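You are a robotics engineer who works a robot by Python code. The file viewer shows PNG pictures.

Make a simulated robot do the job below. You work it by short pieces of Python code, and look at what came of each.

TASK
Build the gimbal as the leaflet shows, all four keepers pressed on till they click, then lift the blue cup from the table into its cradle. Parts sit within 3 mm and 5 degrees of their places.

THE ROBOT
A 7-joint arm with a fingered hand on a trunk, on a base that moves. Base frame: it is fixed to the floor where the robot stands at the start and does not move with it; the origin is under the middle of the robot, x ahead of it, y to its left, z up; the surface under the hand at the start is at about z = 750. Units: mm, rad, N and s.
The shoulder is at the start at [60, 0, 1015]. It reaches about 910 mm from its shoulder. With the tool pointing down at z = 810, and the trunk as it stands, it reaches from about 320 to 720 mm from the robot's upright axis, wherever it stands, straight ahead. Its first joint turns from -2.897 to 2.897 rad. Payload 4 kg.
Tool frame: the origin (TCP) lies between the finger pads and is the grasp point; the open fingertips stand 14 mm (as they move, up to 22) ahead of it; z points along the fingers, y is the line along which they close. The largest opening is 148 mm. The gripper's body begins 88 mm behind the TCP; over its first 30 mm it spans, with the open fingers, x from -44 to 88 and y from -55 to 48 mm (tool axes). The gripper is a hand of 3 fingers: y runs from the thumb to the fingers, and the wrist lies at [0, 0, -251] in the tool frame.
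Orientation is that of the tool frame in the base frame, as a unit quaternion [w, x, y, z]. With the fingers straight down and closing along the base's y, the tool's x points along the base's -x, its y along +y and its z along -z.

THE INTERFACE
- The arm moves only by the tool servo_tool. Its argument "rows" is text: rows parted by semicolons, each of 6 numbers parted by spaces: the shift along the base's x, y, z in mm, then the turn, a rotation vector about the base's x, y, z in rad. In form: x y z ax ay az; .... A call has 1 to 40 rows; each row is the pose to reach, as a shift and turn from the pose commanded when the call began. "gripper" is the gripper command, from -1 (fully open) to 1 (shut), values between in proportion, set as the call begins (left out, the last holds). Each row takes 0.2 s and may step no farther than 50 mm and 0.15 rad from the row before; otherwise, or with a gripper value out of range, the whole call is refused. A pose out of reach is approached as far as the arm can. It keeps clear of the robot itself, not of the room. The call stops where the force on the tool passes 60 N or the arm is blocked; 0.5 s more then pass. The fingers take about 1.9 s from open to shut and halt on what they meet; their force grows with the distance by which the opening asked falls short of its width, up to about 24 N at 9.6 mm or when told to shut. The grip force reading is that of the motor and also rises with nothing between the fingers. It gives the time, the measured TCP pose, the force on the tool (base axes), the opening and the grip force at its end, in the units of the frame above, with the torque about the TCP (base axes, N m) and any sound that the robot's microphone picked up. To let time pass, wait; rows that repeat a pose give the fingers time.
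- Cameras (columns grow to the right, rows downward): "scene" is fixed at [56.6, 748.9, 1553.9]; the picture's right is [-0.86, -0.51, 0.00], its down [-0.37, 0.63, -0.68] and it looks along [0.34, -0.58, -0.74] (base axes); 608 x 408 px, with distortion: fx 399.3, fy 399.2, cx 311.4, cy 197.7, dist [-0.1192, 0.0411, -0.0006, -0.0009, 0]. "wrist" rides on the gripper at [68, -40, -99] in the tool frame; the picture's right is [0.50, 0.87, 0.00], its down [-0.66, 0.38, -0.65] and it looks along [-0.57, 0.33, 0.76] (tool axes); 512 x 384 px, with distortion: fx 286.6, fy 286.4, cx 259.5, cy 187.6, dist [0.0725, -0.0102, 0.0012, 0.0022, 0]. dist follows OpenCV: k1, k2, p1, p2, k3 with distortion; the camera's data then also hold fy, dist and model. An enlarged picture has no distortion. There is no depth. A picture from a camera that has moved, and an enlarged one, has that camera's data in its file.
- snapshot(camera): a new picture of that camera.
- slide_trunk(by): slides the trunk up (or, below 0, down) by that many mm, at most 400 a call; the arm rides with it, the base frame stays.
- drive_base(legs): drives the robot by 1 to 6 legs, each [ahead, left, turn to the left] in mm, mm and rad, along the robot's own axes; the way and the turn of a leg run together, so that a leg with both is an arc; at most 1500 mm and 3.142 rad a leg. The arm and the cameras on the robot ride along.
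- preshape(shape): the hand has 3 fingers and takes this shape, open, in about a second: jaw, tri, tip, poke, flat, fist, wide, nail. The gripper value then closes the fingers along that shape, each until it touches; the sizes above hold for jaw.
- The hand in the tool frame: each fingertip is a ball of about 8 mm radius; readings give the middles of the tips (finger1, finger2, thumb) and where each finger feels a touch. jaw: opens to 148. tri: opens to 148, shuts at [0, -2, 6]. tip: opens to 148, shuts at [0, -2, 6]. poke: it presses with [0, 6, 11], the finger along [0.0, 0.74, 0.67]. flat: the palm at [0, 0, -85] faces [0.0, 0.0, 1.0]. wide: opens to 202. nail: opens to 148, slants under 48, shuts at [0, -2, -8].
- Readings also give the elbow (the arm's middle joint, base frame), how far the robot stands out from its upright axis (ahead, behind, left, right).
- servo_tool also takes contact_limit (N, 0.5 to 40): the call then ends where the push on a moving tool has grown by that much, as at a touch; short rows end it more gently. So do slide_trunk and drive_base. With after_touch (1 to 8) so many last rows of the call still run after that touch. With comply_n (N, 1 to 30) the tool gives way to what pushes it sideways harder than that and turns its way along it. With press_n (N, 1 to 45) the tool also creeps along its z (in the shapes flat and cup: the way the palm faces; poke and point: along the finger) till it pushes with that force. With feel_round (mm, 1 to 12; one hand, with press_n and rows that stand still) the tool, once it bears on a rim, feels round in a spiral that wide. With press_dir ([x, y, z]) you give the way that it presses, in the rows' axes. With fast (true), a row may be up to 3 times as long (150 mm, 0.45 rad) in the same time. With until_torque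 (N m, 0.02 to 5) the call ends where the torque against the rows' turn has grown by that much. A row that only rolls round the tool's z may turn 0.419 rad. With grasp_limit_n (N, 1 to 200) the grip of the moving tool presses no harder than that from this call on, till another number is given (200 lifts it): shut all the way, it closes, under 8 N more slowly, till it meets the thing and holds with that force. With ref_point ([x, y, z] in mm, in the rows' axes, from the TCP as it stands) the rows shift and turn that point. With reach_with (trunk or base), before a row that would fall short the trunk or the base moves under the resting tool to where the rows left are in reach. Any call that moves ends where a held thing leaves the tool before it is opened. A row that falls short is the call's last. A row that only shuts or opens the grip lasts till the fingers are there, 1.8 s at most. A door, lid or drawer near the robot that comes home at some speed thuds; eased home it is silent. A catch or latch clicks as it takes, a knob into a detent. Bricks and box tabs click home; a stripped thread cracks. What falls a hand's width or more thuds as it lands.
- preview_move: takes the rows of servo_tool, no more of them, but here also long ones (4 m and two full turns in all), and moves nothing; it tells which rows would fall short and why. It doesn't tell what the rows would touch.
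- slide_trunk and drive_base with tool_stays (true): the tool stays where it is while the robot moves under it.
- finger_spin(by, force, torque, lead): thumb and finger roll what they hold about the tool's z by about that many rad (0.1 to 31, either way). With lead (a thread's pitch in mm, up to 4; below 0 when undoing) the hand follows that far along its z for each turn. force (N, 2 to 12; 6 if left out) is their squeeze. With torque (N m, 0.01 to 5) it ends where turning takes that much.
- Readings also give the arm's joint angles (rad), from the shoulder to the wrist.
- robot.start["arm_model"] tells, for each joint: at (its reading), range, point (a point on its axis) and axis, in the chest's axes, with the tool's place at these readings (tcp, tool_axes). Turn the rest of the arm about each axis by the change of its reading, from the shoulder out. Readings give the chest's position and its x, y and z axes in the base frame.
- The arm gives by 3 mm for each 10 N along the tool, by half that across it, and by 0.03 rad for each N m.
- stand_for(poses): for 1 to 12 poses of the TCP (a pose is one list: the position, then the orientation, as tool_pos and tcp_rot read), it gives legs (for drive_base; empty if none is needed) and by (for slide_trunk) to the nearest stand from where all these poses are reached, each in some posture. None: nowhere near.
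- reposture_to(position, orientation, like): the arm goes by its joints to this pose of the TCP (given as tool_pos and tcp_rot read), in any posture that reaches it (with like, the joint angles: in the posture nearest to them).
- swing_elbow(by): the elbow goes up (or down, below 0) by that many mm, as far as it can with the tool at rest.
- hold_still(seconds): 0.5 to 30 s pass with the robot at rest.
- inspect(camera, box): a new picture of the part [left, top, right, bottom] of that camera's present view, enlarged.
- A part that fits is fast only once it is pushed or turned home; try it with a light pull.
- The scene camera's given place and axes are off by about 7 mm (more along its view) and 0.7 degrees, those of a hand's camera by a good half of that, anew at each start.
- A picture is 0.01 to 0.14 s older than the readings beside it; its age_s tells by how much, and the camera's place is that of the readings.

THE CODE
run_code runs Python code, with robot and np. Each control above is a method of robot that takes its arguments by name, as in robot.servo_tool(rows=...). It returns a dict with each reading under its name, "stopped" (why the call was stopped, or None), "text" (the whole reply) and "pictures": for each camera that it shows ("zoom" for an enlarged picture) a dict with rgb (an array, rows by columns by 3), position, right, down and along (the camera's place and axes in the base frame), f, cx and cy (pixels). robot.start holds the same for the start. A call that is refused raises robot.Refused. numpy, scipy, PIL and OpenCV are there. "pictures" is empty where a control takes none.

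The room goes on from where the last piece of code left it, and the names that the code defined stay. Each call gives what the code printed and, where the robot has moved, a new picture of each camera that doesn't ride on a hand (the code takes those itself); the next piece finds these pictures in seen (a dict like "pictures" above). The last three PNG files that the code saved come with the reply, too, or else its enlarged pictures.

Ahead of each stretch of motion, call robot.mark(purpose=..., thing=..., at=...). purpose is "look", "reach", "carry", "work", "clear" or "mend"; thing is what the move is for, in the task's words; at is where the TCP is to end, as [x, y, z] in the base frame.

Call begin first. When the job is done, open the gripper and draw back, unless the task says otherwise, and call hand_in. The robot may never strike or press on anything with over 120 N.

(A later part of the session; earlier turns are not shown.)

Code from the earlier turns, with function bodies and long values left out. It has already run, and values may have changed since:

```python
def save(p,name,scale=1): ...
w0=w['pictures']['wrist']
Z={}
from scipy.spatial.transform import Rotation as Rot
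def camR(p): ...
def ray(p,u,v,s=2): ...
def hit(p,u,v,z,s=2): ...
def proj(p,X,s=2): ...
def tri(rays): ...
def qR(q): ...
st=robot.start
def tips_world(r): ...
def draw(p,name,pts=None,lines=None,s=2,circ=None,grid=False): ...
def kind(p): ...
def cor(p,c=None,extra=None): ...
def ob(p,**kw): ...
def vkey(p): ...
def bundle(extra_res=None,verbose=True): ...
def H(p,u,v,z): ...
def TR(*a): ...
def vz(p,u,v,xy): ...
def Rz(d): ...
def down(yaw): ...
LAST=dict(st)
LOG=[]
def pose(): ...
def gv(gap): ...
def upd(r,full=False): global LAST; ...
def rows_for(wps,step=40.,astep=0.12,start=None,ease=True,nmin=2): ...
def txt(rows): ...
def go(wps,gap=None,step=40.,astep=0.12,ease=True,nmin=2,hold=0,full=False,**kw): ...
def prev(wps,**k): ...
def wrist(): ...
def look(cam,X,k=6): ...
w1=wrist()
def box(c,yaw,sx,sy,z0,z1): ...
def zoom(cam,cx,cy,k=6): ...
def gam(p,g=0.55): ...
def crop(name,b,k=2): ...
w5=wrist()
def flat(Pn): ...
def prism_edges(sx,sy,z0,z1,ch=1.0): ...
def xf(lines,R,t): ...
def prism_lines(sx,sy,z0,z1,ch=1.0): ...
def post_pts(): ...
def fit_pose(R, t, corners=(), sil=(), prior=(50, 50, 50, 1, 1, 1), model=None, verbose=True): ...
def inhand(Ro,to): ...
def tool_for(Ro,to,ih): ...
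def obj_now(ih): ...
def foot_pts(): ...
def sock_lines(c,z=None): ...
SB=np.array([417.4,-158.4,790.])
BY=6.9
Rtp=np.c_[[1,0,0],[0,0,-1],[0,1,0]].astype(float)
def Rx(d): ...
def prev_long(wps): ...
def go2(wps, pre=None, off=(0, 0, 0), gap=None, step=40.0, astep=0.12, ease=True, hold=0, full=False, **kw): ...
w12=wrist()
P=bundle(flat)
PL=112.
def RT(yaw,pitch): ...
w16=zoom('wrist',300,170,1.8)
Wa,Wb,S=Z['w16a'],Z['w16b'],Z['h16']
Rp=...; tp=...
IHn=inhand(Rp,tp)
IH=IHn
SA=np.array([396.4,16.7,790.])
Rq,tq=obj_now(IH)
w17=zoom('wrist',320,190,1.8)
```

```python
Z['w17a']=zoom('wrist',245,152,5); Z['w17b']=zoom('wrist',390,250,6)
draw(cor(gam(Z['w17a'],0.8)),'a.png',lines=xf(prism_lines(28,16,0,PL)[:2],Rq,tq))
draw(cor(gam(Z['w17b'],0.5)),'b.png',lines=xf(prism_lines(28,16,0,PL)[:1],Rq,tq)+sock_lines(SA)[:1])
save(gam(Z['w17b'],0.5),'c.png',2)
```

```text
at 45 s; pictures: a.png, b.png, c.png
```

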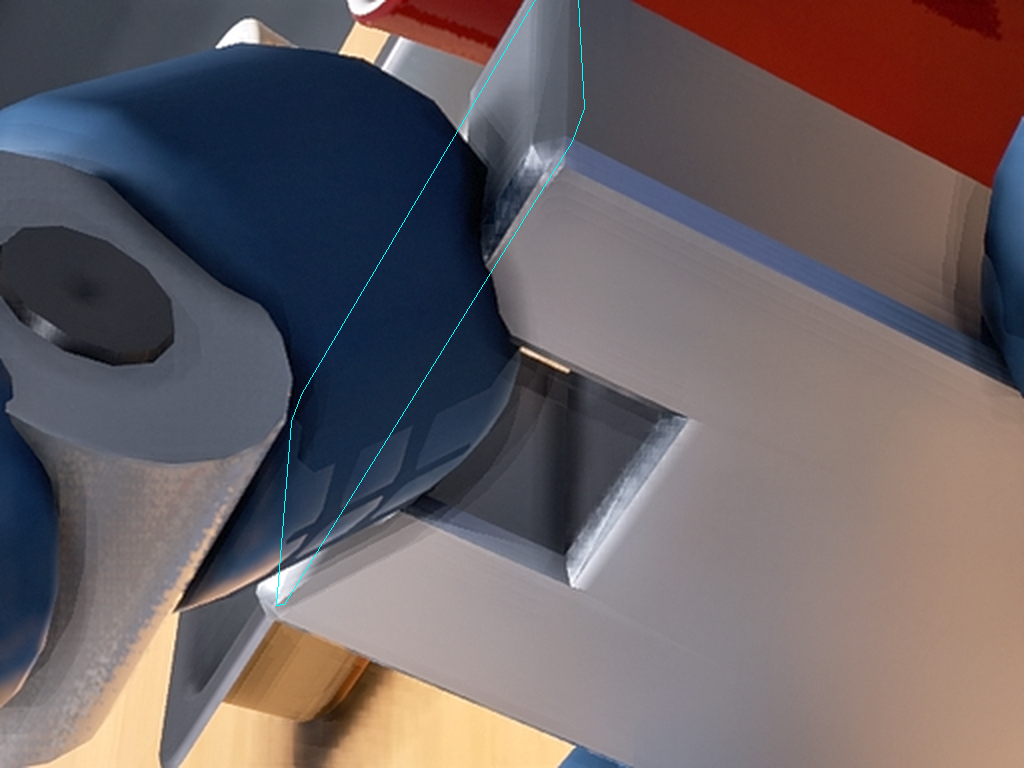

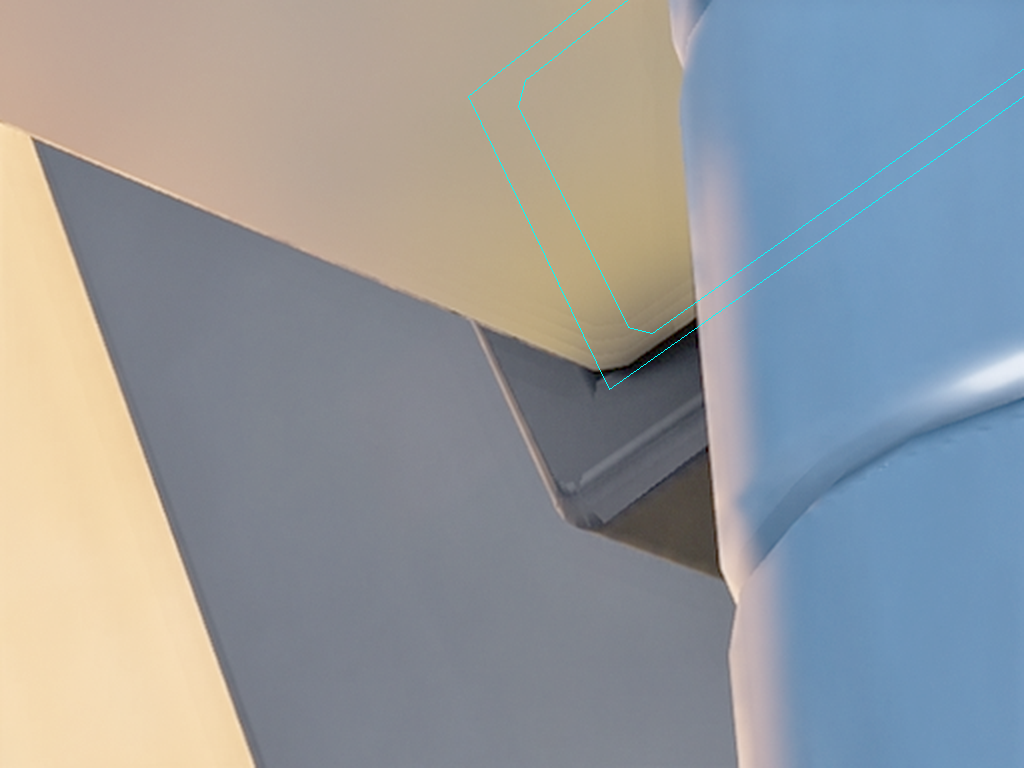

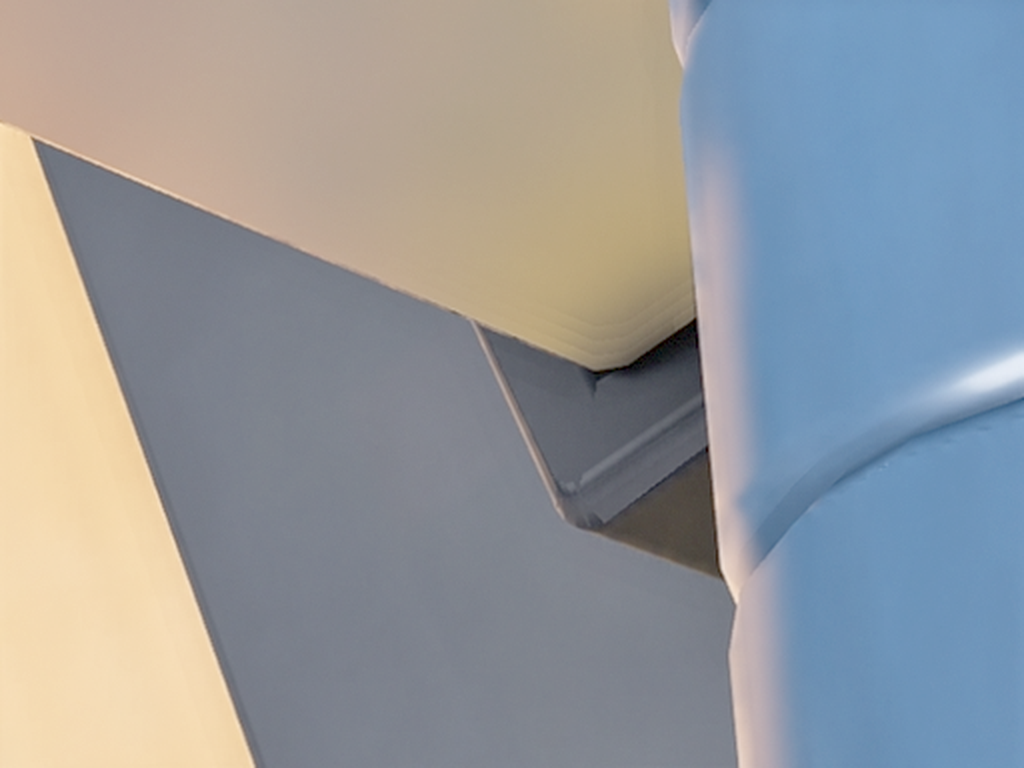

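```python
Wa,Wb,S=Z['w17a'],Z['w17b'],Z['h17']
mc=H(Wb,594,394,790); print('mouth corner',mc,'-> centre',mc-Rz(BY)@[15.9,10.05,0])
for z in (789,790,791,792): fc=H(Wb,612,369,z); print(z,'foot corner rel mouth corner',Rz(BY).T@(fc-mc),'centred would be -2.9,-2.3')
Rp,tp=fit_pose(Rq,tq,corners=[(Wa,[12.8,-8,110.8],563,169),(Wa,[-12.8,-8,110.8],278,616),(Wb,[-13,-7.8,0.5],612,369),(w17,[13.4,7.3,111.2],276,97),(S,[13.3,-7.2,111.5],657,262),(S,[13.3,7,111.5],682,226)],
  sil=[(Wa,400,674),(Wa,560,741),(Wa,680,25),(Wa,980,181),(Wb,40,140),(Wb,470,319),(S,680,300),(S,660,520),(S,657,580)],prior=(3,3,5,.04,.04,.04))
```

```text
mouth corner [411.29  27.56 790.  ] -> centre [396.71  15.67 790.  ]
789 foot corner rel mouth corner [-0.87 -1.23 -1.  ] centred would be -2.9,-2.3
790 foot corner rel mouth corner [-1.42 -0.54  0.  ] centred would be -2.9,-2.3
791 foot corner rel mouth corner [-1.96  0.16  1.  ] centred would be -2.9,-2.3
792 foot corner rel mouth corner [-2.51  0.85  2.  ] centred would be -2.9,-2.3
res [-0.27  0.46  0.37 -0.12  0.    0.67 -2.84  0.12  1.68  0.14  0.85 -0.54  0.32  0.13 -0.93  0.13 -0.51 -0.37  0.56  3.06  5.35] 
sd [0.14 0.17 0.12 0.11 0.09 0.43] 
t [397.03  18.63 790.8 ] rpy [  -1.06    0.32 -173.35]
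at 45 s; pictures: none, as the robot has not moved
```

```python
IH=inhand(Rp,tp); tgt=tp+[-0.9,-2.5,0]
r=go([tool_for(Rz(BY+180),tgt+[0,0,0.5],IH),tool_for(Rz(BY+180),tgt+[0,0,-32],IH)],step=2.6,ease=False,contact_limit=4.5,full=True)
Rq,tq=obj_now(IH); print(tq)
w18=zoom('wrist',320,190,1.8); draw(cor(gam(w18,0.7)),'a.png',lines=xf(prism_lines(28,16,0,PL)[:2],Rq,tq)+sock_lines(SA)[:1])
Z['h18']=look('scene',tq+[0,0,60],6); draw(cor(gam(Z['h18'],0.7)),'b.png',lines=xf(prism_lines(28,16,0,PL)[:2],Rq,tq))
```

```text
t: 50.4
tool_pos: [394.4, 25.2, 861.1]
tcp_rot: [0.034, -0.044, 0.713, -0.699]
contact_force: [-0.2, 0.5, -0.2]
moment: [0.0, -0.02, 0.02]
finger_gap: 32.9
finger_force: 12.7
shape: jaw
fingertips: [[18.9, 9.1, 4.5], [-19.4, 10.1, 4.4], [0.2, -19.7, 4.2]]
touch: [[14.0, 9.9, 3.6], [-13.3, 9.7, 3.6], [-0.3, -15.8, 3.6]]
joint angles: [-0.682, 0.983, 0.054, 1.922, -0.984, 1.721, -0.185]
elbow: [291.9, 191.3, 1172.4]
joints allow a turn about the tool's z of: [4.538, -2.967]
trunk travel left (down, up): [-450.0, 140.0]
robot x, y, heading: [-0.7, 0.2, 0.0]
stands out: [451.0, 285.0, 328.0, 261.0]
chest position: [0.6, -0.5, 1014.9]
chest axes: [[1.0, 0.0, -0.0001], [0.0, 1.0, -0.0002], [0.0001, 0.0002, 1.0]]
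stopped in row 25: the force on the tool changed by as much as was asked; the commanded pose now lies on the row's line, as far along as the tool got
[396.19  15.19 765.5 ]
at 50 s; pictures: scene, a.png, b.png
```

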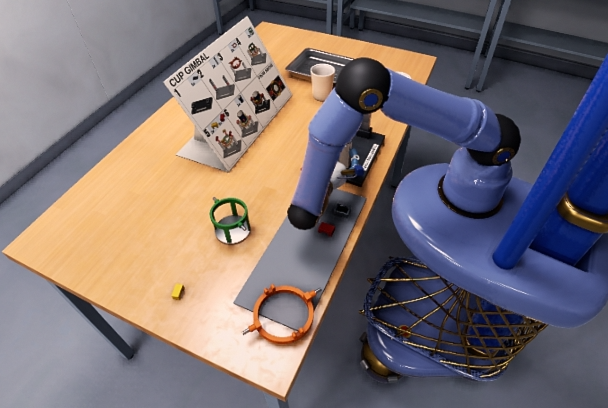

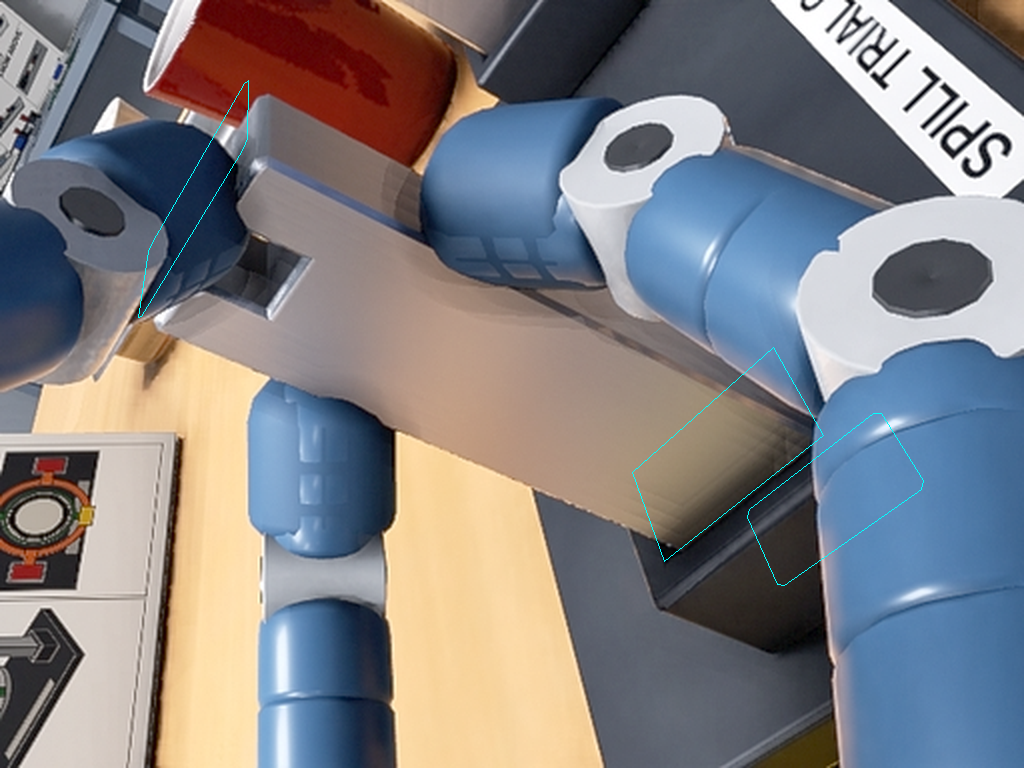

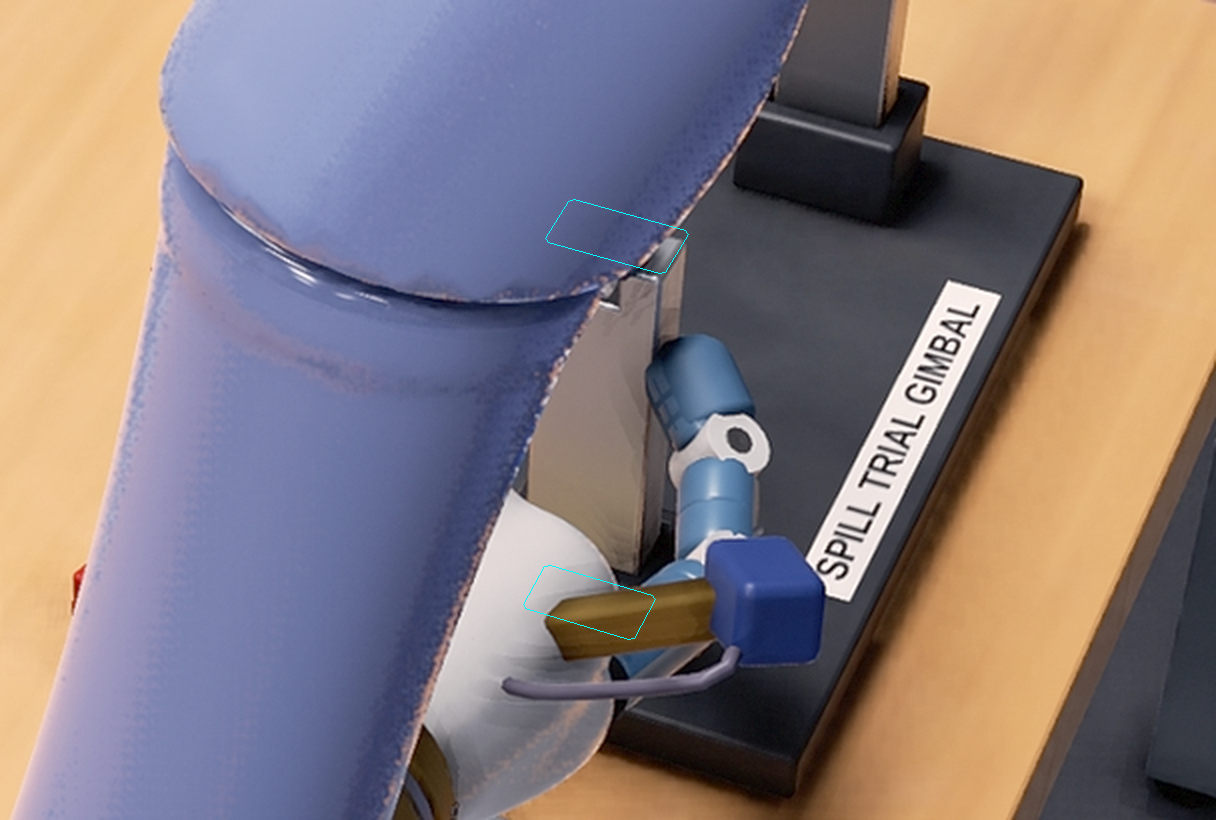

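```python
Rc0=camR(w0); Rt0=qR(st['tcp_rot']); RCAM=Rt0.T@Rc0; TCAM=Rt0.T@(np.array(w0['position'])-st['tool_pos']); print(TCAM)
TCAM=np.array([68.,-39.5,-98.9])
def pose_pic(p=None):
    p=p or wrist(); R=camR(p)@RCAM.T; return np.array(p['position'])-R@TCAM,R
print(pose_pic(w18)[0],pose()[0],pose_pic(w17)[0],pose_pic(w16)[0],pose_pic(w1)[0],pose_pic(w5)[0],pose_pic(w12)[0])
print(vz(Z['h18'],657,272,SA[:2]+Rz(BY)[:2,:2]@[-13,7.2]), vz(w18,262,163,SA[:2]+Rz(BY)[:2,:2]@[-13,7.5]))
Z['ring2']=zoom('scene',283,313,6); save(Z['ring2'],'a.png',2)
```

```text
[ 68.  -39.2 -98.7]
[395.54  26.18 858.6 ] [394.4  25.2 861.1] [396.54  25.68 886.05] [394.89  27.46 899.22] [417.25 156.11 912.09] [330.87 146.15 899.03] [401.75 227.58 824.26]
[383.19  22.53 878.04] [382.63  22.61 875.09]
at 50 s; pictures: a.png
```

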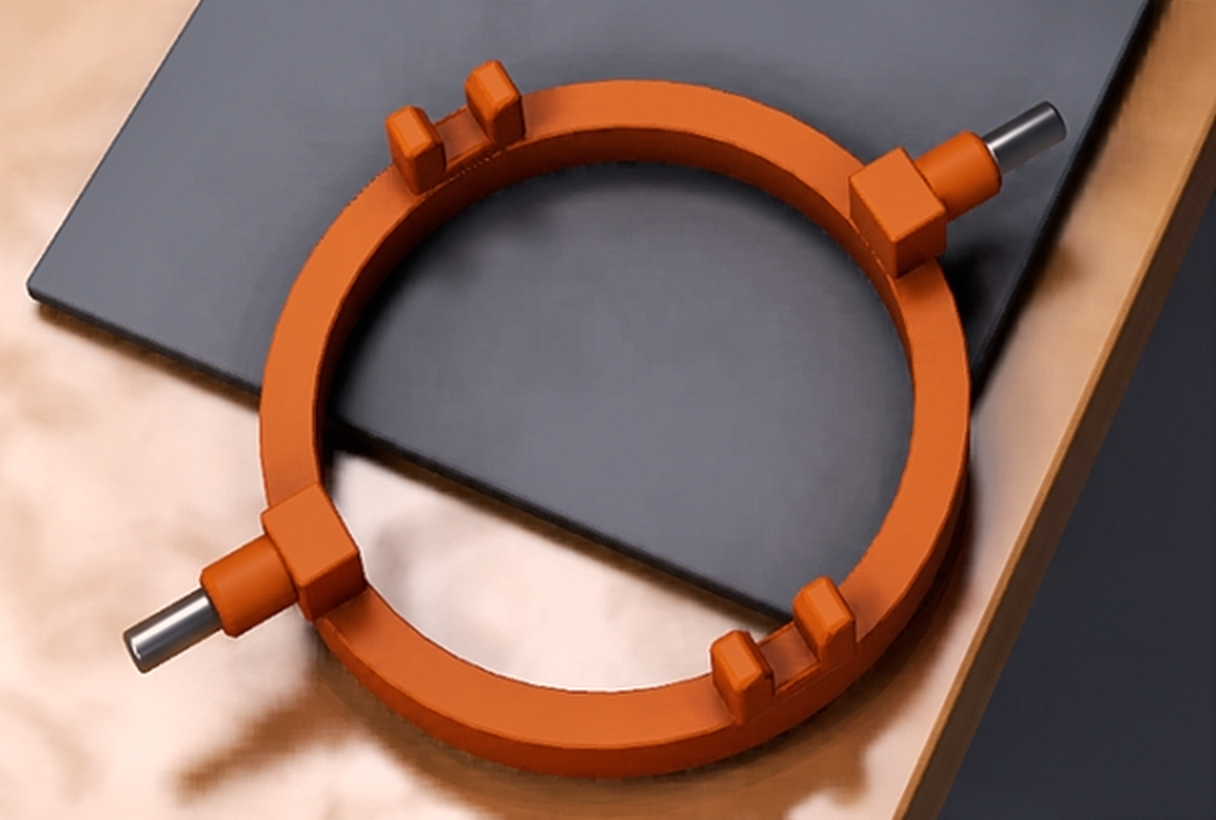

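```python
def sync(p=None):
    global LAST
    t,R=pose_pic(p); q=Rot.from_matrix(R).as_quat(); LAST=dict(LAST); LAST['tool_pos']=list(t); LAST['tcp_rot']=[q[3],q[0],q[1],q[2]]; return t
TCAM=np.array([68.3,-39.4,-98.8]); sync()
def circfit(pts):
    pts=np.array(pts); A=np.c_[2*pts[:,:2],np.ones(len(pts))]; b=(pts[:,:2]**2).sum(1); s=np.linalg.lstsq(A,b,rcond=None)[0]
    r=np.sqrt(s[2]+s[0]**2+s[1]**2); return s[:2],r,np.linalg.norm(pts[:,:2]-s[:2],axis=1)-r
S=Z['ring2']
outer=[(640,80),(760,102),(850,153),(960,322),(969,400),(945,510),(880,615),(680,741),(600,748),(480,729),(380,676),(263,460),(270,350),(320,238)]
inner=[(640,128),(760,152),(830,202),(907,325),(916,400),(897,500),(860,565),(680,684),(600,692),(480,671),(400,620),(314,440),(325,330),(380,228)]
outbot=[(600,778),(700,766),(500,765),(800,716),(400,716)]
for z in (767,769,771):
    print(z,circfit([H(S,u,v,z) for u,v in outer]),circfit([H(S,u,v,z) for u,v in inner])[:2])
c,Ro,_=circfit([H(S,u,v,769) for u,v in outer])
for z in (755,757,759): print(z,[round(float(np.linalg.norm(H(S,u,v,z)[:2]-c)-Ro),1) for u,v in outbot])
for z in (775,778,781):
    a,b=H(S,135,653,z),H(S,1057,118,z); print(z,a,b,(a+b)/2,np.linalg.norm(a-b),np.degrees(np.arctan2(*(a-b)[1::-1])))
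for z in (779,782,785):
    f=np.array([H(S,u,v,z) for u,v in [(408,124),(488,78),(737,655),(820,600)]]); print(z,f.mean(0),np.linalg.norm(f[:2].mean(0)-f[2:].mean(0)),np.linalg.norm(f[0]-f[1]))
    f=np.array([H(S,u,v,z) for u,v in [(897,196),(310,533)]]); print('  blocks',f.mean(0),np.linalg.norm(f[0]-f[1]))
```

```text
767 (array([306.93, 461.86]), np.float64(64.0643657403258), array([ 0.01,  0.24,  0.16,  0.11,  0.08, -0.48, -0.72,  0.63,  0.23,  0.17,  0.15, -0.53, -0.24,  0.17])) (array([307.06, 461.94]), np.float64(54.77839821785063))
769 (array([306.3, 462.6]), np.float64(63.901024175385565), array([ 0.01,  0.24,  0.16,  0.11,  0.08, -0.48, -0.72,  0.63,  0.23,  0.17,  0.15, -0.53, -0.24,  0.17])) (array([306.43, 462.69]), np.float64(54.63873259896229))
771 (array([305.67, 463.35]), np.float64(63.73768261044599), array([ 0.01,  0.24,  0.16,  0.11,  0.08, -0.48, -0.72,  0.63,  0.23,  0.17,  0.15, -0.53, -0.24,  0.17])) (array([305.8 , 463.43]), np.float64(54.49906698007289))
755 [-0.1, 0.1, 0.1, -0.9, -0.1]
757 [0.7, 0.9, 0.8, -0.1, 0.5]
759 [1.5, 1.7, 1.5, 0.6, 1.0]
775 [349.36 546.36 775.  ] [263.9  376.29 775.  ] [306.63 461.33 775.  ] 190.32425855114104 63.32160185413441
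778 [348.24 547.16 778.  ] [263.12 377.75 778.  ] [305.68 462.46 778.  ] 189.5888688910049 63.321601854134386
781 [347.13 547.96 781.  ] [262.33 379.21 781.  ] [304.73 463.59 781.  ] 188.85347923086886 63.3216018541344
779 [308.87 460.2  779.  ] 119.7374356618243 17.153990526775807
  blocks [307.47 460.88 779.  ] 120.63680578625254
782 [307.9  461.34 782.  ] 119.27238900868456 17.08736636835469
  blocks [306.51 462.01 782.  ] 120.16826608130329
785 [306.94 462.48 785.  ] 118.80734235554485 17.020742209933573
  blocks [305.55 463.15 785.  ] 119.69972637635408
at 50 s; pictures: none, as the robot has not moved
```

```python
p,R=pose(); ringc=np.array([306.3,462.6,769.]); RY=63.3-180
robot.mark(purpose='clear',thing='fallen post',at=[float(x) for x in p-R[:,2]*40])
go2([(p-R[:,2]*36+[0,0,2],None)],pre=2,gap=62,step=20,ease=False)
robot.mark(purpose='reach',thing='orange ring',at=[306.,463.,772.])
wps=[(np.array([375,150,875.]),RT(-15,62)),(np.array([335,340,865.]),RT(-75,20)),(np.r_[ringc[:2],815],down(RY))]
rows=rows_for(wps,step=40,astep=0.135); print(len(rows),robot.preview_move(rows=txt(rows))['text'])
r=upd(robot.servo_tool(rows=txt(rows),gripper=-1),True)
w19=wrist(); print(sync(w19))
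def circ3(c,r,z,n=73): t=np.linspace(0,2*np.pi,n); return np.c_[c[0]+r*np.cos(t),c[1]+r*np.sin(t),np.full(n,z)]
draw(cor(gam(w19,0.8)),'a.png',lines=[circ3(ringc,64,769),circ3(ringc,54.7,769)])
Z['h19']=zoom('scene',357,135,4.5); save(gam(Z['h19'],0.7),'b.png',2)
```

```text
t 52.7 pos [390.4  61.  861.9] rpy [-88.66   0.74   6.33] F [-0.2, 0.6, -0.2] M [0.02, -0.01, -0.03] gap 62.1 grip 0.0 stop None {"joints allow a turn about the tool's z of": [4.538, -2.793]}
22 every row is in reach
fingertips at the last pose, as now bent (base frame): [[339.0, 484.0, 810.0], [309.0, 424.0, 810.0], [272.0, 480.0, 810.0]]
t: 57.6
tool_pos: [306.7, 463.9, 818.4]
tcp_rot: [-0.001, 0.852, 0.524, 0.003]
contact_force: [1.0, 0.5, 0.1]
moment: [-0.04, -0.02, -0.02]
finger_gap: 148.1
finger_force: 0.0
shape: jaw
fingertips: [[70.8, 40.5, 6.5], [-71.1, 41.3, 6.5], [-0.6, -81.5, 5.8]]
joint angles: [-1.112, 0.721, -0.047, 1.534, 0.04, 0.883, 1.518]
elbow: [170.0, 221.0, 1243.9]
joints allow a turn about the tool's z of: [2.094, -5.236]
trunk travel left (down, up): [-450.0, 140.0]
robot x, y, heading: [-0.7, 0.2, 0.0]
stands out: [389.0, 285.0, 571.0, 261.0]
chest position: [0.6, -0.6, 1015.0]
chest axes: [[1.0, 0.0, -0.0001], [0.0, 1.0, -0.0001], [0.0001, 0.0001, 1.0]]
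[307.97 462.2  816.26]
at 58 s; pictures: scene, a.png, b.png
```

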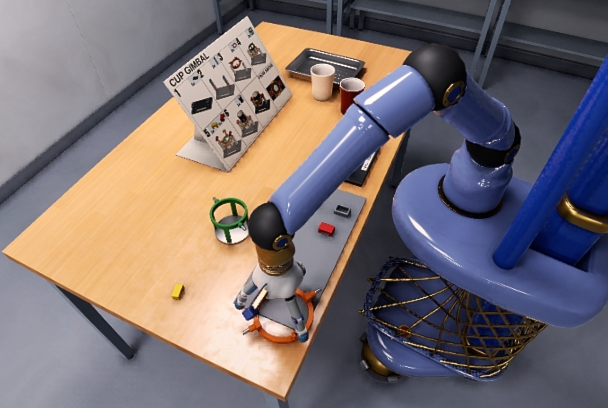

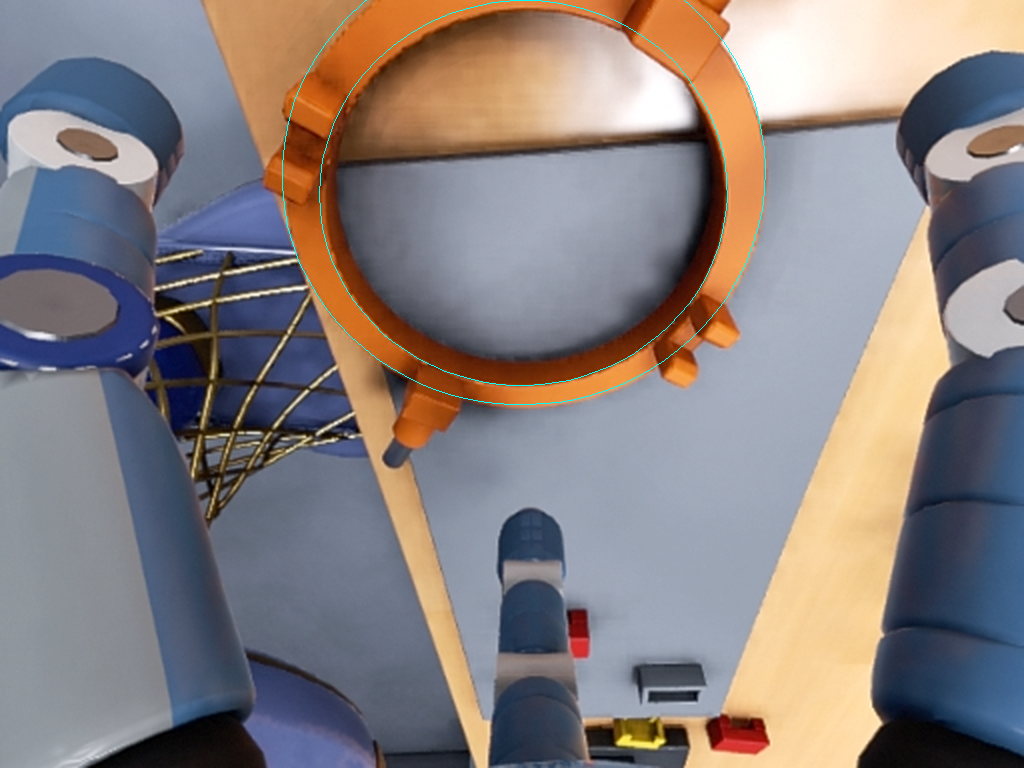

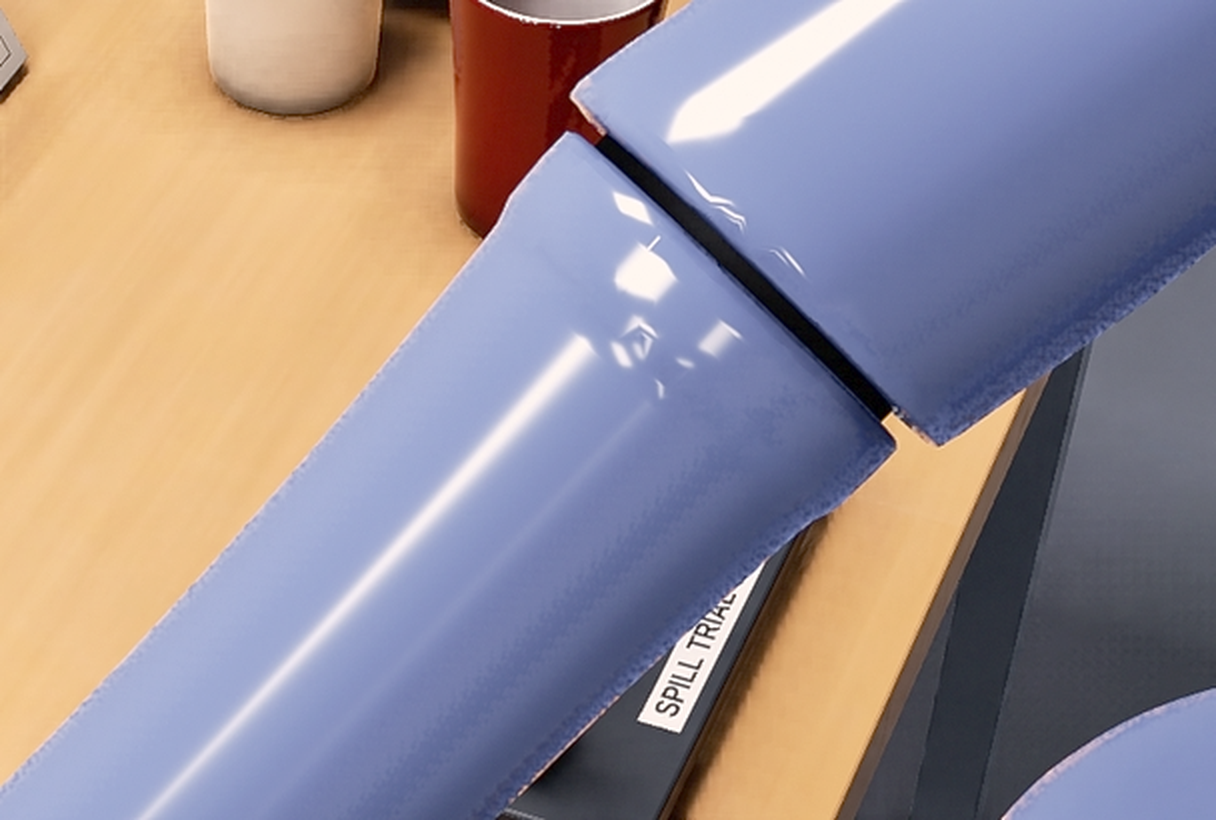

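```python
r=robot.snapshot(camera='wrist'); print({k:v for k,v in r.items() if k!='pictures'})
print(pose_pic(r['pictures']['wrist']))
Z['w19a']=zoom('wrist',345,165,5); save(gam(Z['w19a'],0.8),'a.png',2)
Z['w19b']=zoom('wrist',215,205,5); save(gam(Z['w19b'],0.8),'b.png',2)
Z['w19c']=zoom('wrist',165,70,4); save(gam(Z['w19c'],0.8),'c.png',2)
print(qR(LOG[-1]['tcp_rot']))
```

```text
{'stopped': None, 'text': 'taken', 'taken': ''}
(array([307.97, 462.2 , 816.26]), array([[ 0.45,  0.89,  0.  ],
       [ 0.89, -0.45,  0.  ],
       [ 0.  ,  0.  , -1.  ]]))
[[ 0.45  0.89  0.  ]
 [ 0.89 -0.45  0.  ]
 [ 0.01  0.   -1.  ]]
at 58 s; pictures: a.png, b.png, c.png
```

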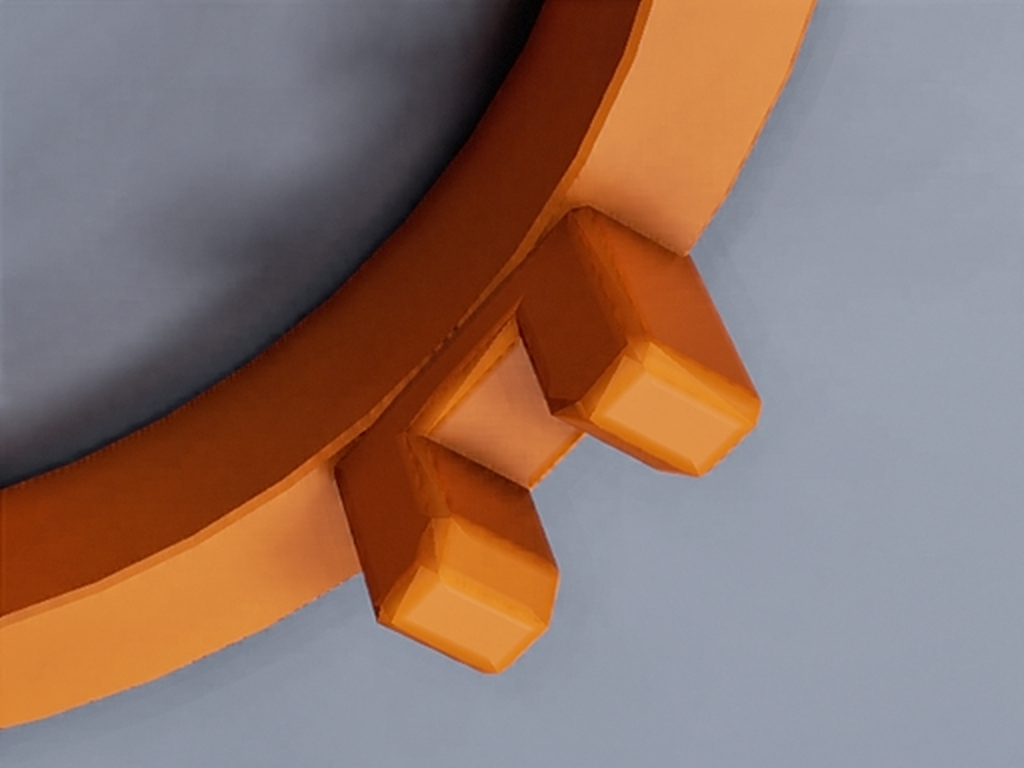

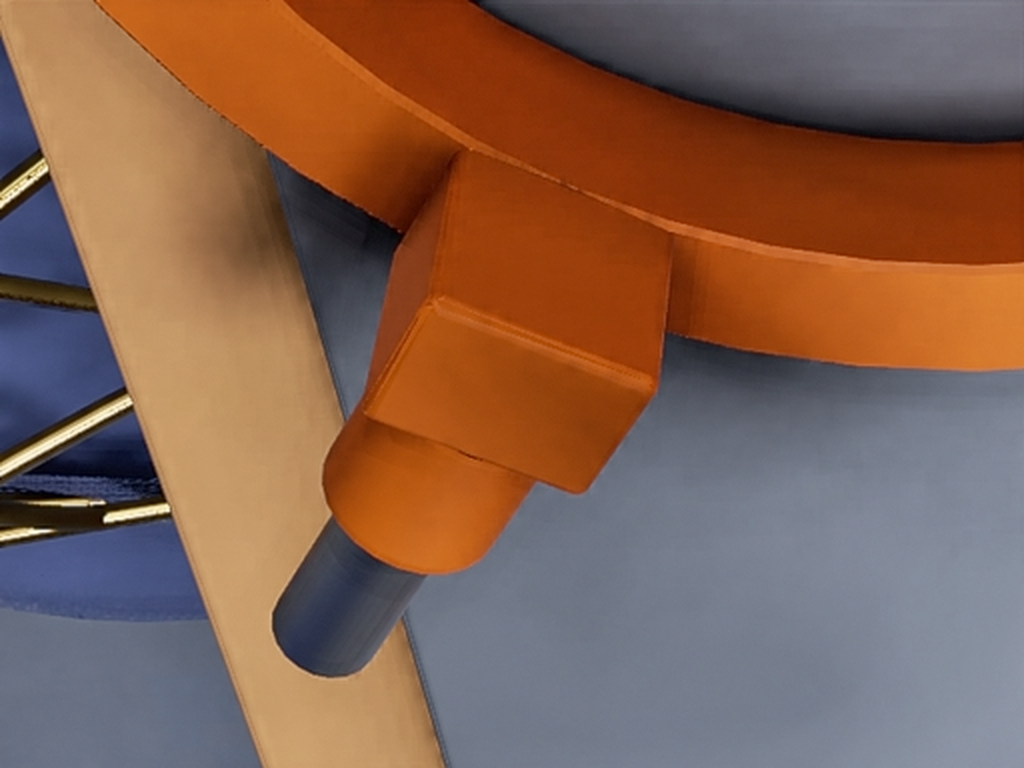

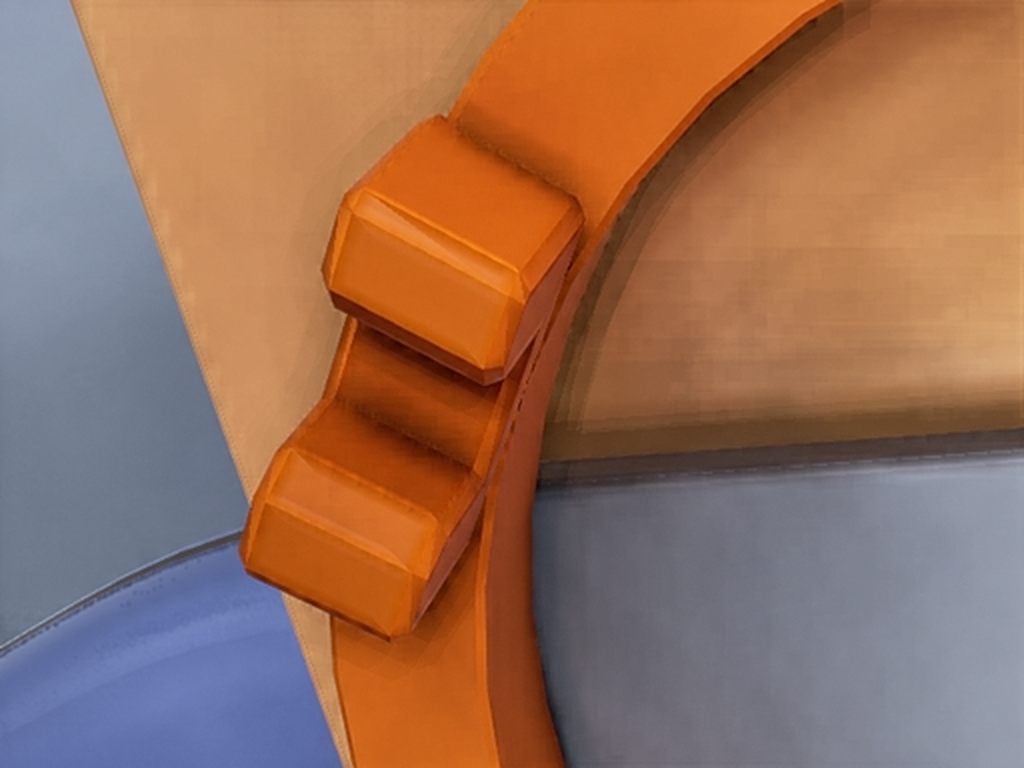

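```python
S=Z['ring2']
f=[TR((Z['w19a'],672,415),(S,406,122)),TR((Z['w19a'],465,620),(S,487,76)),TR((Z['w19c'],419,295),(S,735,654)),TR((Z['w19c'],332,564),(S,820,599))]
for a in f: print(a)
F=np.array([a[0] for a in f]); rc=F.mean(0); d=F[:2].mean(0)-F[2:].mean(0); ry=np.degrees(np.arctan2(d[1],d[0]))+90; print(rc,np.linalg.norm(d),ry)
def rl(X): return Rz(ry).T@(np.array(X)-np.r_[rc[:2],0])
for a in [TR((Z['w19b'],433,305),(S,893,240)),TR((Z['w19b'],652,390),(S,850,179)),TR((Z['w19b'],580,491),(S,902,149)),TR((Z['w19b'],365,414),(S,944,210))]: print(rl(a[0]),a[1])
W=Z['w19a']
for z in (769,770,771): print(z,[np.round(rl(H(W,u,v,z)),1) for u,v in [(688,255),(580,206),(335,468),(814,5),(5,727),(650,5),(5,623)]])
zt_=rc[2]
print('prong top',[np.round(rl(H(W,u,v,zt_)),1) for u,v in [(641,364),(746,421),(696,466),(592,412),(431,576),(535,634),(492,664),(390,615)]])
def on_plane(p,u,v,n,d):
    o,dd=ray(cor(p),u,v); return o+dd*(d-o@n)/(dd@n)
n=Rz(ry)[:,1]; 
print('inner face',[np.round(rl(on_plane(W,u,v,n,n@rc-54.8)),1) for u,v in [(518,312),(412,433),(555,411),(433,520),(570,213),(338,465)]])
# pin: points on the pin's axis plane
W=Z['w19b']
for z in (778,779,780): print(z,[np.round(rl(H(W,u,v,z)),1) for u,v in [(332,519),(424,574),(275,612),(368,662),(327,462),(492,552),(322,637)]],[np.round(rl(H(S,u,v,z)),1) for u,v in [(1045,101),(1067,135),(980,138),(1001,174),(968,131),(1000,189),(124,635),(143,672),(202,590),(221,628)]])
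```

```text
(array([364.31, 442.6 , 783.62]), [0.37, 0.37])
(array([355.78, 427.95, 785.4 ]), [0.72, 0.72])
(array([258.05, 496.33, 784.27]), [0.43, 0.43])
(array([250.56, 481.19, 784.99]), [0.24, 0.24])
[307.18 462.02 784.57] 118.49631647194566 63.16698763773868
[-54.69   8.19 784.49] [0.62, 0.62]
[-54.42  -6.5  784.65] [0.78, 0.78]
[-65.85  -6.81 783.92] [0.71, 0.71]
[-65.65   8.16 784.5 ] [0.57, 0.57]
769 [array([ 11.6, -62.8, 769. ]), array([ 11. , -54.8, 769. ]), array([-12.1, -54.6, 769. ]), array([ 27.9, -57.2, 769. ]), array([-41.7, -49. , 769. ]), array([ 23.2, -49.1, 769. ]), array([-33.7, -43.6, 769. ])]
770 [array([ 11.9, -62.1, 770. ]), array([ 11.3, -54.1, 770. ]), array([-11.6, -53.9, 770. ]), array([ 28.2, -56.5, 770. ]), array([-40.9, -48.4, 770. ]), array([ 23.5, -48.4, 770. ]), array([-33., -43., 770.])]
771 [array([ 12.3, -61.4, 771. ]), array([ 11.7, -53.5, 771. ]), array([-11. , -53.3, 771. ]), array([ 28.4, -55.8, 771. ]), array([-40.2, -47.8, 771. ]), array([ 23.8, -47.8, 771. ]), array([-32.3, -42.4, 771. ])]
prong top [array([ 10.5, -54.7, 784.6]), array([ 10.5, -62.6, 784.6]), array([  6.6, -62.5, 784.6]), array([  6.6, -54.6, 784.6]), array([ -7.5, -54.6, 784.6]), array([ -7.9, -63. , 784.6]), array([-11.1, -62.4, 784.6]), array([-11.1, -54.4, 784.6])]
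inner face [array([  4.4, -54.8, 771.8]), array([ -5.7, -54.8, 772.4]), array([  4.3, -54.8, 781.7]), array([ -6.2, -54.8, 780.4]), array([ 10.2, -54.8, 768.6]), array([-12. , -54.8, 768.7])]
778 [array([-83.3,   4. , 778. ]), array([-85.4,  -3.7, 778. ]), array([-94.4,   3.9, 778. ]), array([-96.2,  -3.9, 778. ]), array([-78.2,   6.5, 778. ]), array([-80.9,  -7. , 778. ]), array([-95.3,  -0. , 778. ])] [array([-95.1,  -2.9, 778. ]), array([-94.7,   5.2, 778. ]), array([-80.7,  -2.9, 778. ]), array([-80. ,   5.3, 778. ]), array([-79.6,  -5.4, 778. ]), array([-78.2,   7.8, 778. ]), array([ 94.7,  -2.1, 778. ]), array([ 94.8,   5.5, 778. ]), array([ 79.8,  -2.1, 778. ]), array([ 80.1,   5.7, 778. ])]
779 [array([-82.2,   4.3, 779. ]), array([-84.3,  -3.4, 779. ]), array([-93.3,   4.2, 779. ]), array([-95.1,  -3.6, 779. ]), array([-77.1,   6.7, 779. ]), array([-79.8,  -6.6, 779. ]), array([-94.1,   0.3, 779. ])] [array([-94.8,  -2.4, 779. ]), array([-94.4,   5.7, 779. ]), array([-80.5,  -2.5, 779. ]), array([-79.7,   5.8, 779. ]), array([-79.3,  -4.9, 779. ]), array([-77.9,   8.3, 779. ]), array([ 94.8,  -1.6, 779. ]), array([ 94.9,   6. , 779. ]), array([ 79.9,  -1.7, 779. ]), array([ 80.2,   6.2, 779. ])]
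780 [array([-81.1,   4.6, 780. ]), array([-83.2,  -3.1, 780. ]), array([-92.1,   4.5, 780. ]), array([-93.9,  -3.3, 780. ]), array([-76.1,   7. , 780. ]), array([-78.8,  -6.3, 780. ]), array([-93. ,   0.6, 780. ])] [array([-94.5,  -2. , 780. ]), array([-94.1,   6.1, 780. ]), array([-80.2,  -2. , 780. ]), array([-79.4,   6.2, 780. ]), array([-79.1,  -4.4, 780. ]), array([-77.6,   8.7, 780. ]), array([ 94.9,  -1.2, 780. ]), array([ 94.9,   6.4, 780. ]), array([ 80. ,  -1.2, 780. ]), array([ 80.3,   6.6, 780. ])]
at 58 s; pictures: none, as the robot has not moved
```

```python
RING_t=np.r_[rc[:2],769.0]; RING_R=Rz(63.2)
g=np.r_[rc[:2],773.3]
r=go([(g,down(63.2-180))],step=16); print(sync())
r=upd(robot.servo_tool(rows='0 0 0 0 0 0',gripper=1,grasp_limit_n=9),True)
w20=wrist(); print(sync(w20))
def ring_lines():
    L=[circ3((0,0),64,0),circ3((0,0),55,0)]
    for s in (1,-1):
        t=np.linspace(0,2*np.pi,25)
        for xx_,rr in ((95,4),(79.3,6.7),(79.3,4)): L.append(np.c_[np.full(25,s*xx_),rr*np.cos(t),7.4+rr*np.sin(t)])
        L.append(box((0,s*59),0,24,9.5,15.5,15.5)[0])
    return L
draw(cor(gam(w20,0.8)),'a.png',lines=xf(ring_lines(),RING_R,RING_t))
Z['h20']=zoom('scene',283,313,5); draw(cor(gam(Z['h20'],0.8)),'b.png',lines=xf(ring_lines(),RING_R,RING_t))
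```

```text
t 58.9 pos [307.2 461.7 773.5] rpy [  -0.38   -0.17 -116.66] F [-0.7, -0.1, 0.4] M [0.01, 0.03, -0.01] gap 148.1 grip 0.0 stop None {"joints allow a turn about the tool's z of": [2.094, -5.236]}
[306.43 462.62 772.68]
t: 60.7
tool_pos: [307.2, 461.8, 773.5]
tcp_rot: [-0.002, 0.851, 0.525, -0.003]
contact_force: [0.1, -1.4, 0.3]
mean force: [-0.02, -0.05, -0.11]
moment: [-0.01, -0.07, 0.03]
finger_gap: 124.0
finger_force: 9.0
shape: jaw
fingertips: [[59.0, 34.1, 6.4], [-59.4, 33.8, 5.9], [-0.4, -70.3, 6.2]]
touch: [[53.4, 30.9, 5.1], [-55.2, 31.5, 5.9], [0.5, -65.1, 4.0]]
joint angles: [-1.107, 0.801, -0.04, 1.539, 0.047, 0.805, 1.511]
elbow: [179.5, 239.5, 1223.3]
joints allow a turn about the tool's z of: [2.094, -5.236]
trunk travel left (down, up): [-450.0, 140.0]
robot x, y, heading: [-0.7, 0.2, 0.0]
stands out: [381.0, 285.0, 571.0, 261.0]
chest position: [0.5, -0.5, 1015.0]
chest axes: [[1.0, 0.0, 0.0], [0.0, 1.0, -0.0002], [0.0, 0.0002, 1.0]]
[306.49 462.68 772.63]
at 61 s; pictures: scene, a.png, b.png
```

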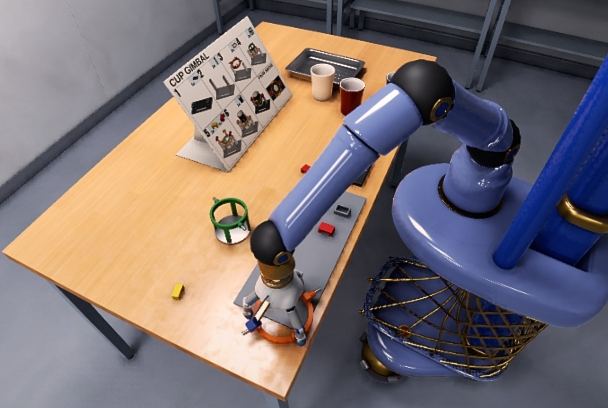

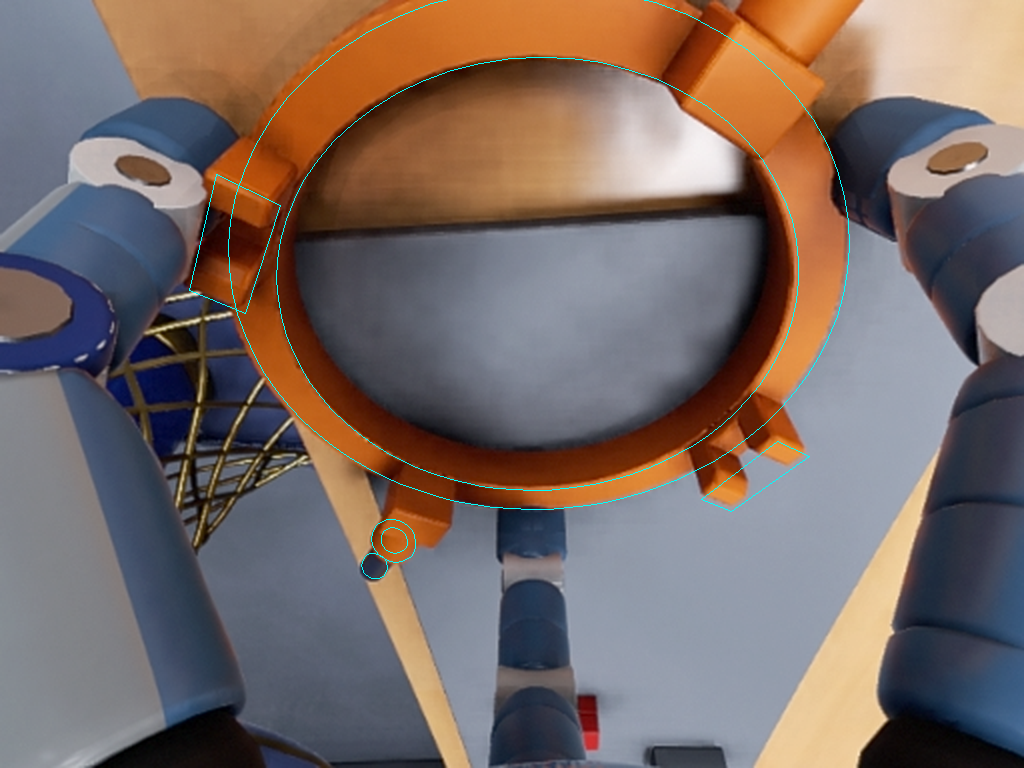

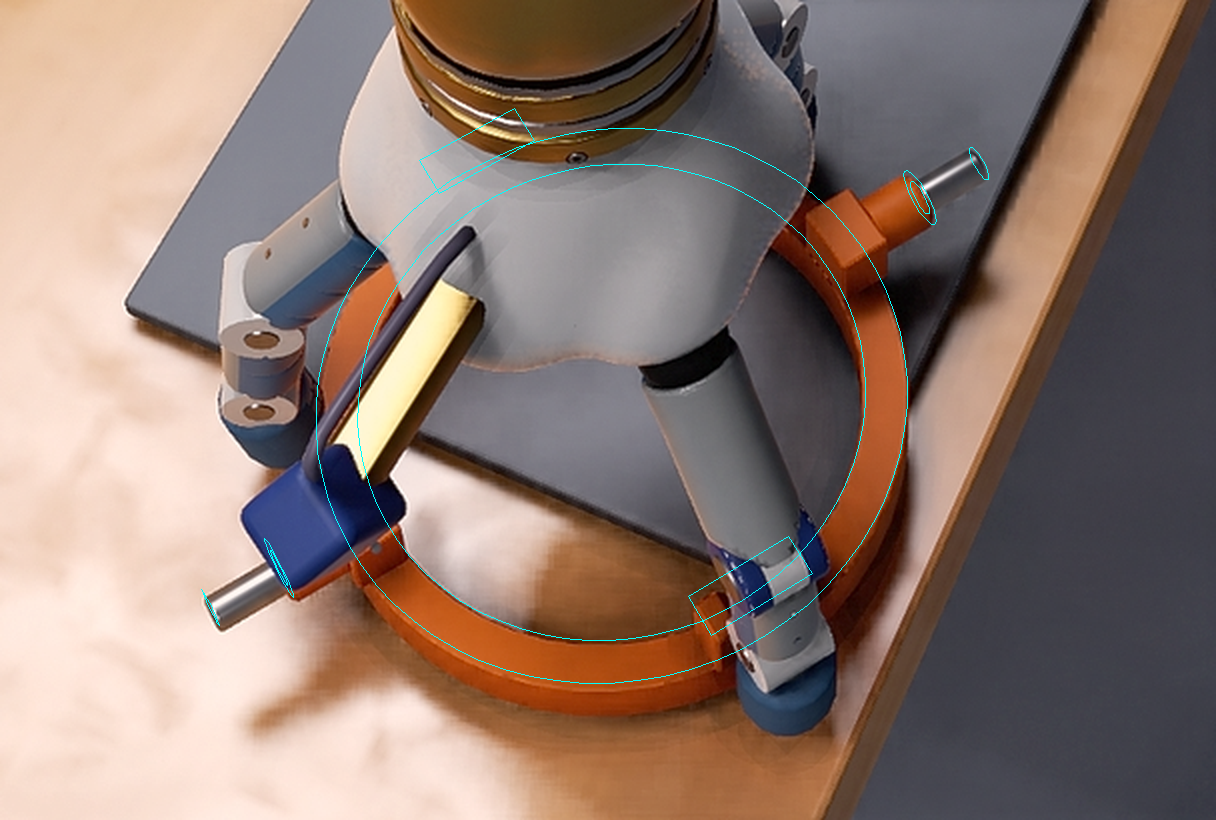

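```python
cen=(SA+SB)/2; print(cen)
robot.mark(purpose='carry',thing='orange ring',at=[float(cen[0]),float(cen[1]),864.])
IHr=inhand(RING_R,RING_t+[-0.4,0.4,0])
p,R=pose()
r=go([(p+[0,0,20],None)],step=7,full=True)
w21=wrist(); print(sync(w21)); Rq,tq=obj_now(IHr)
draw(cor(gam(w21,0.8)),'a.png',lines=xf(ring_lines(),Rq,tq))
Z['h21']=zoom('scene',283,308,5); draw(cor(gam(Z['h21'],0.8)),'b.png',lines=xf(ring_lines(),Rq,tq))
```

```text
[406.9  -70.85 790.  ]
t: 62.1
tool_pos: [306.6, 461.8, 793.1]
tcp_rot: [-0.001, 0.851, 0.525, -0.003]
contact_force: [0.1, -0.4, -1.0]
moment: [0.02, 0.02, 0.0]
finger_gap: 122.8
finger_force: 9.1
shape: jaw
fingertips: [[58.8, 33.7, 7.1], [-59.4, 33.8, 5.9], [-0.4, -70.3, 6.2]]
touch: [[53.8, 31.2, 6.8], [-54.6, 31.0, 6.3], [0.7, -64.5, 2.8]]
joint angles: [-1.11, 0.764, -0.042, 1.536, 0.045, 0.846, 1.513]
elbow: [178.4, 231.0, 1234.2]
joints allow a turn about the tool's z of: [2.094, -5.236]
trunk travel left (down, up): [-450.0, 140.0]
robot x, y, heading: [-0.7, 0.2, 0.0]
stands out: [380.0, 285.0, 571.0, 261.0]
chest position: [0.6, -0.4, 1015.0]
chest axes: [[1.0, 0.0, -0.0001], [0.0, 1.0, -0.0003], [0.0001, 0.0003, 1.0]]
[305.94 462.54 792.57]
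at 62 s; pictures: scene, a.png, b.png
```

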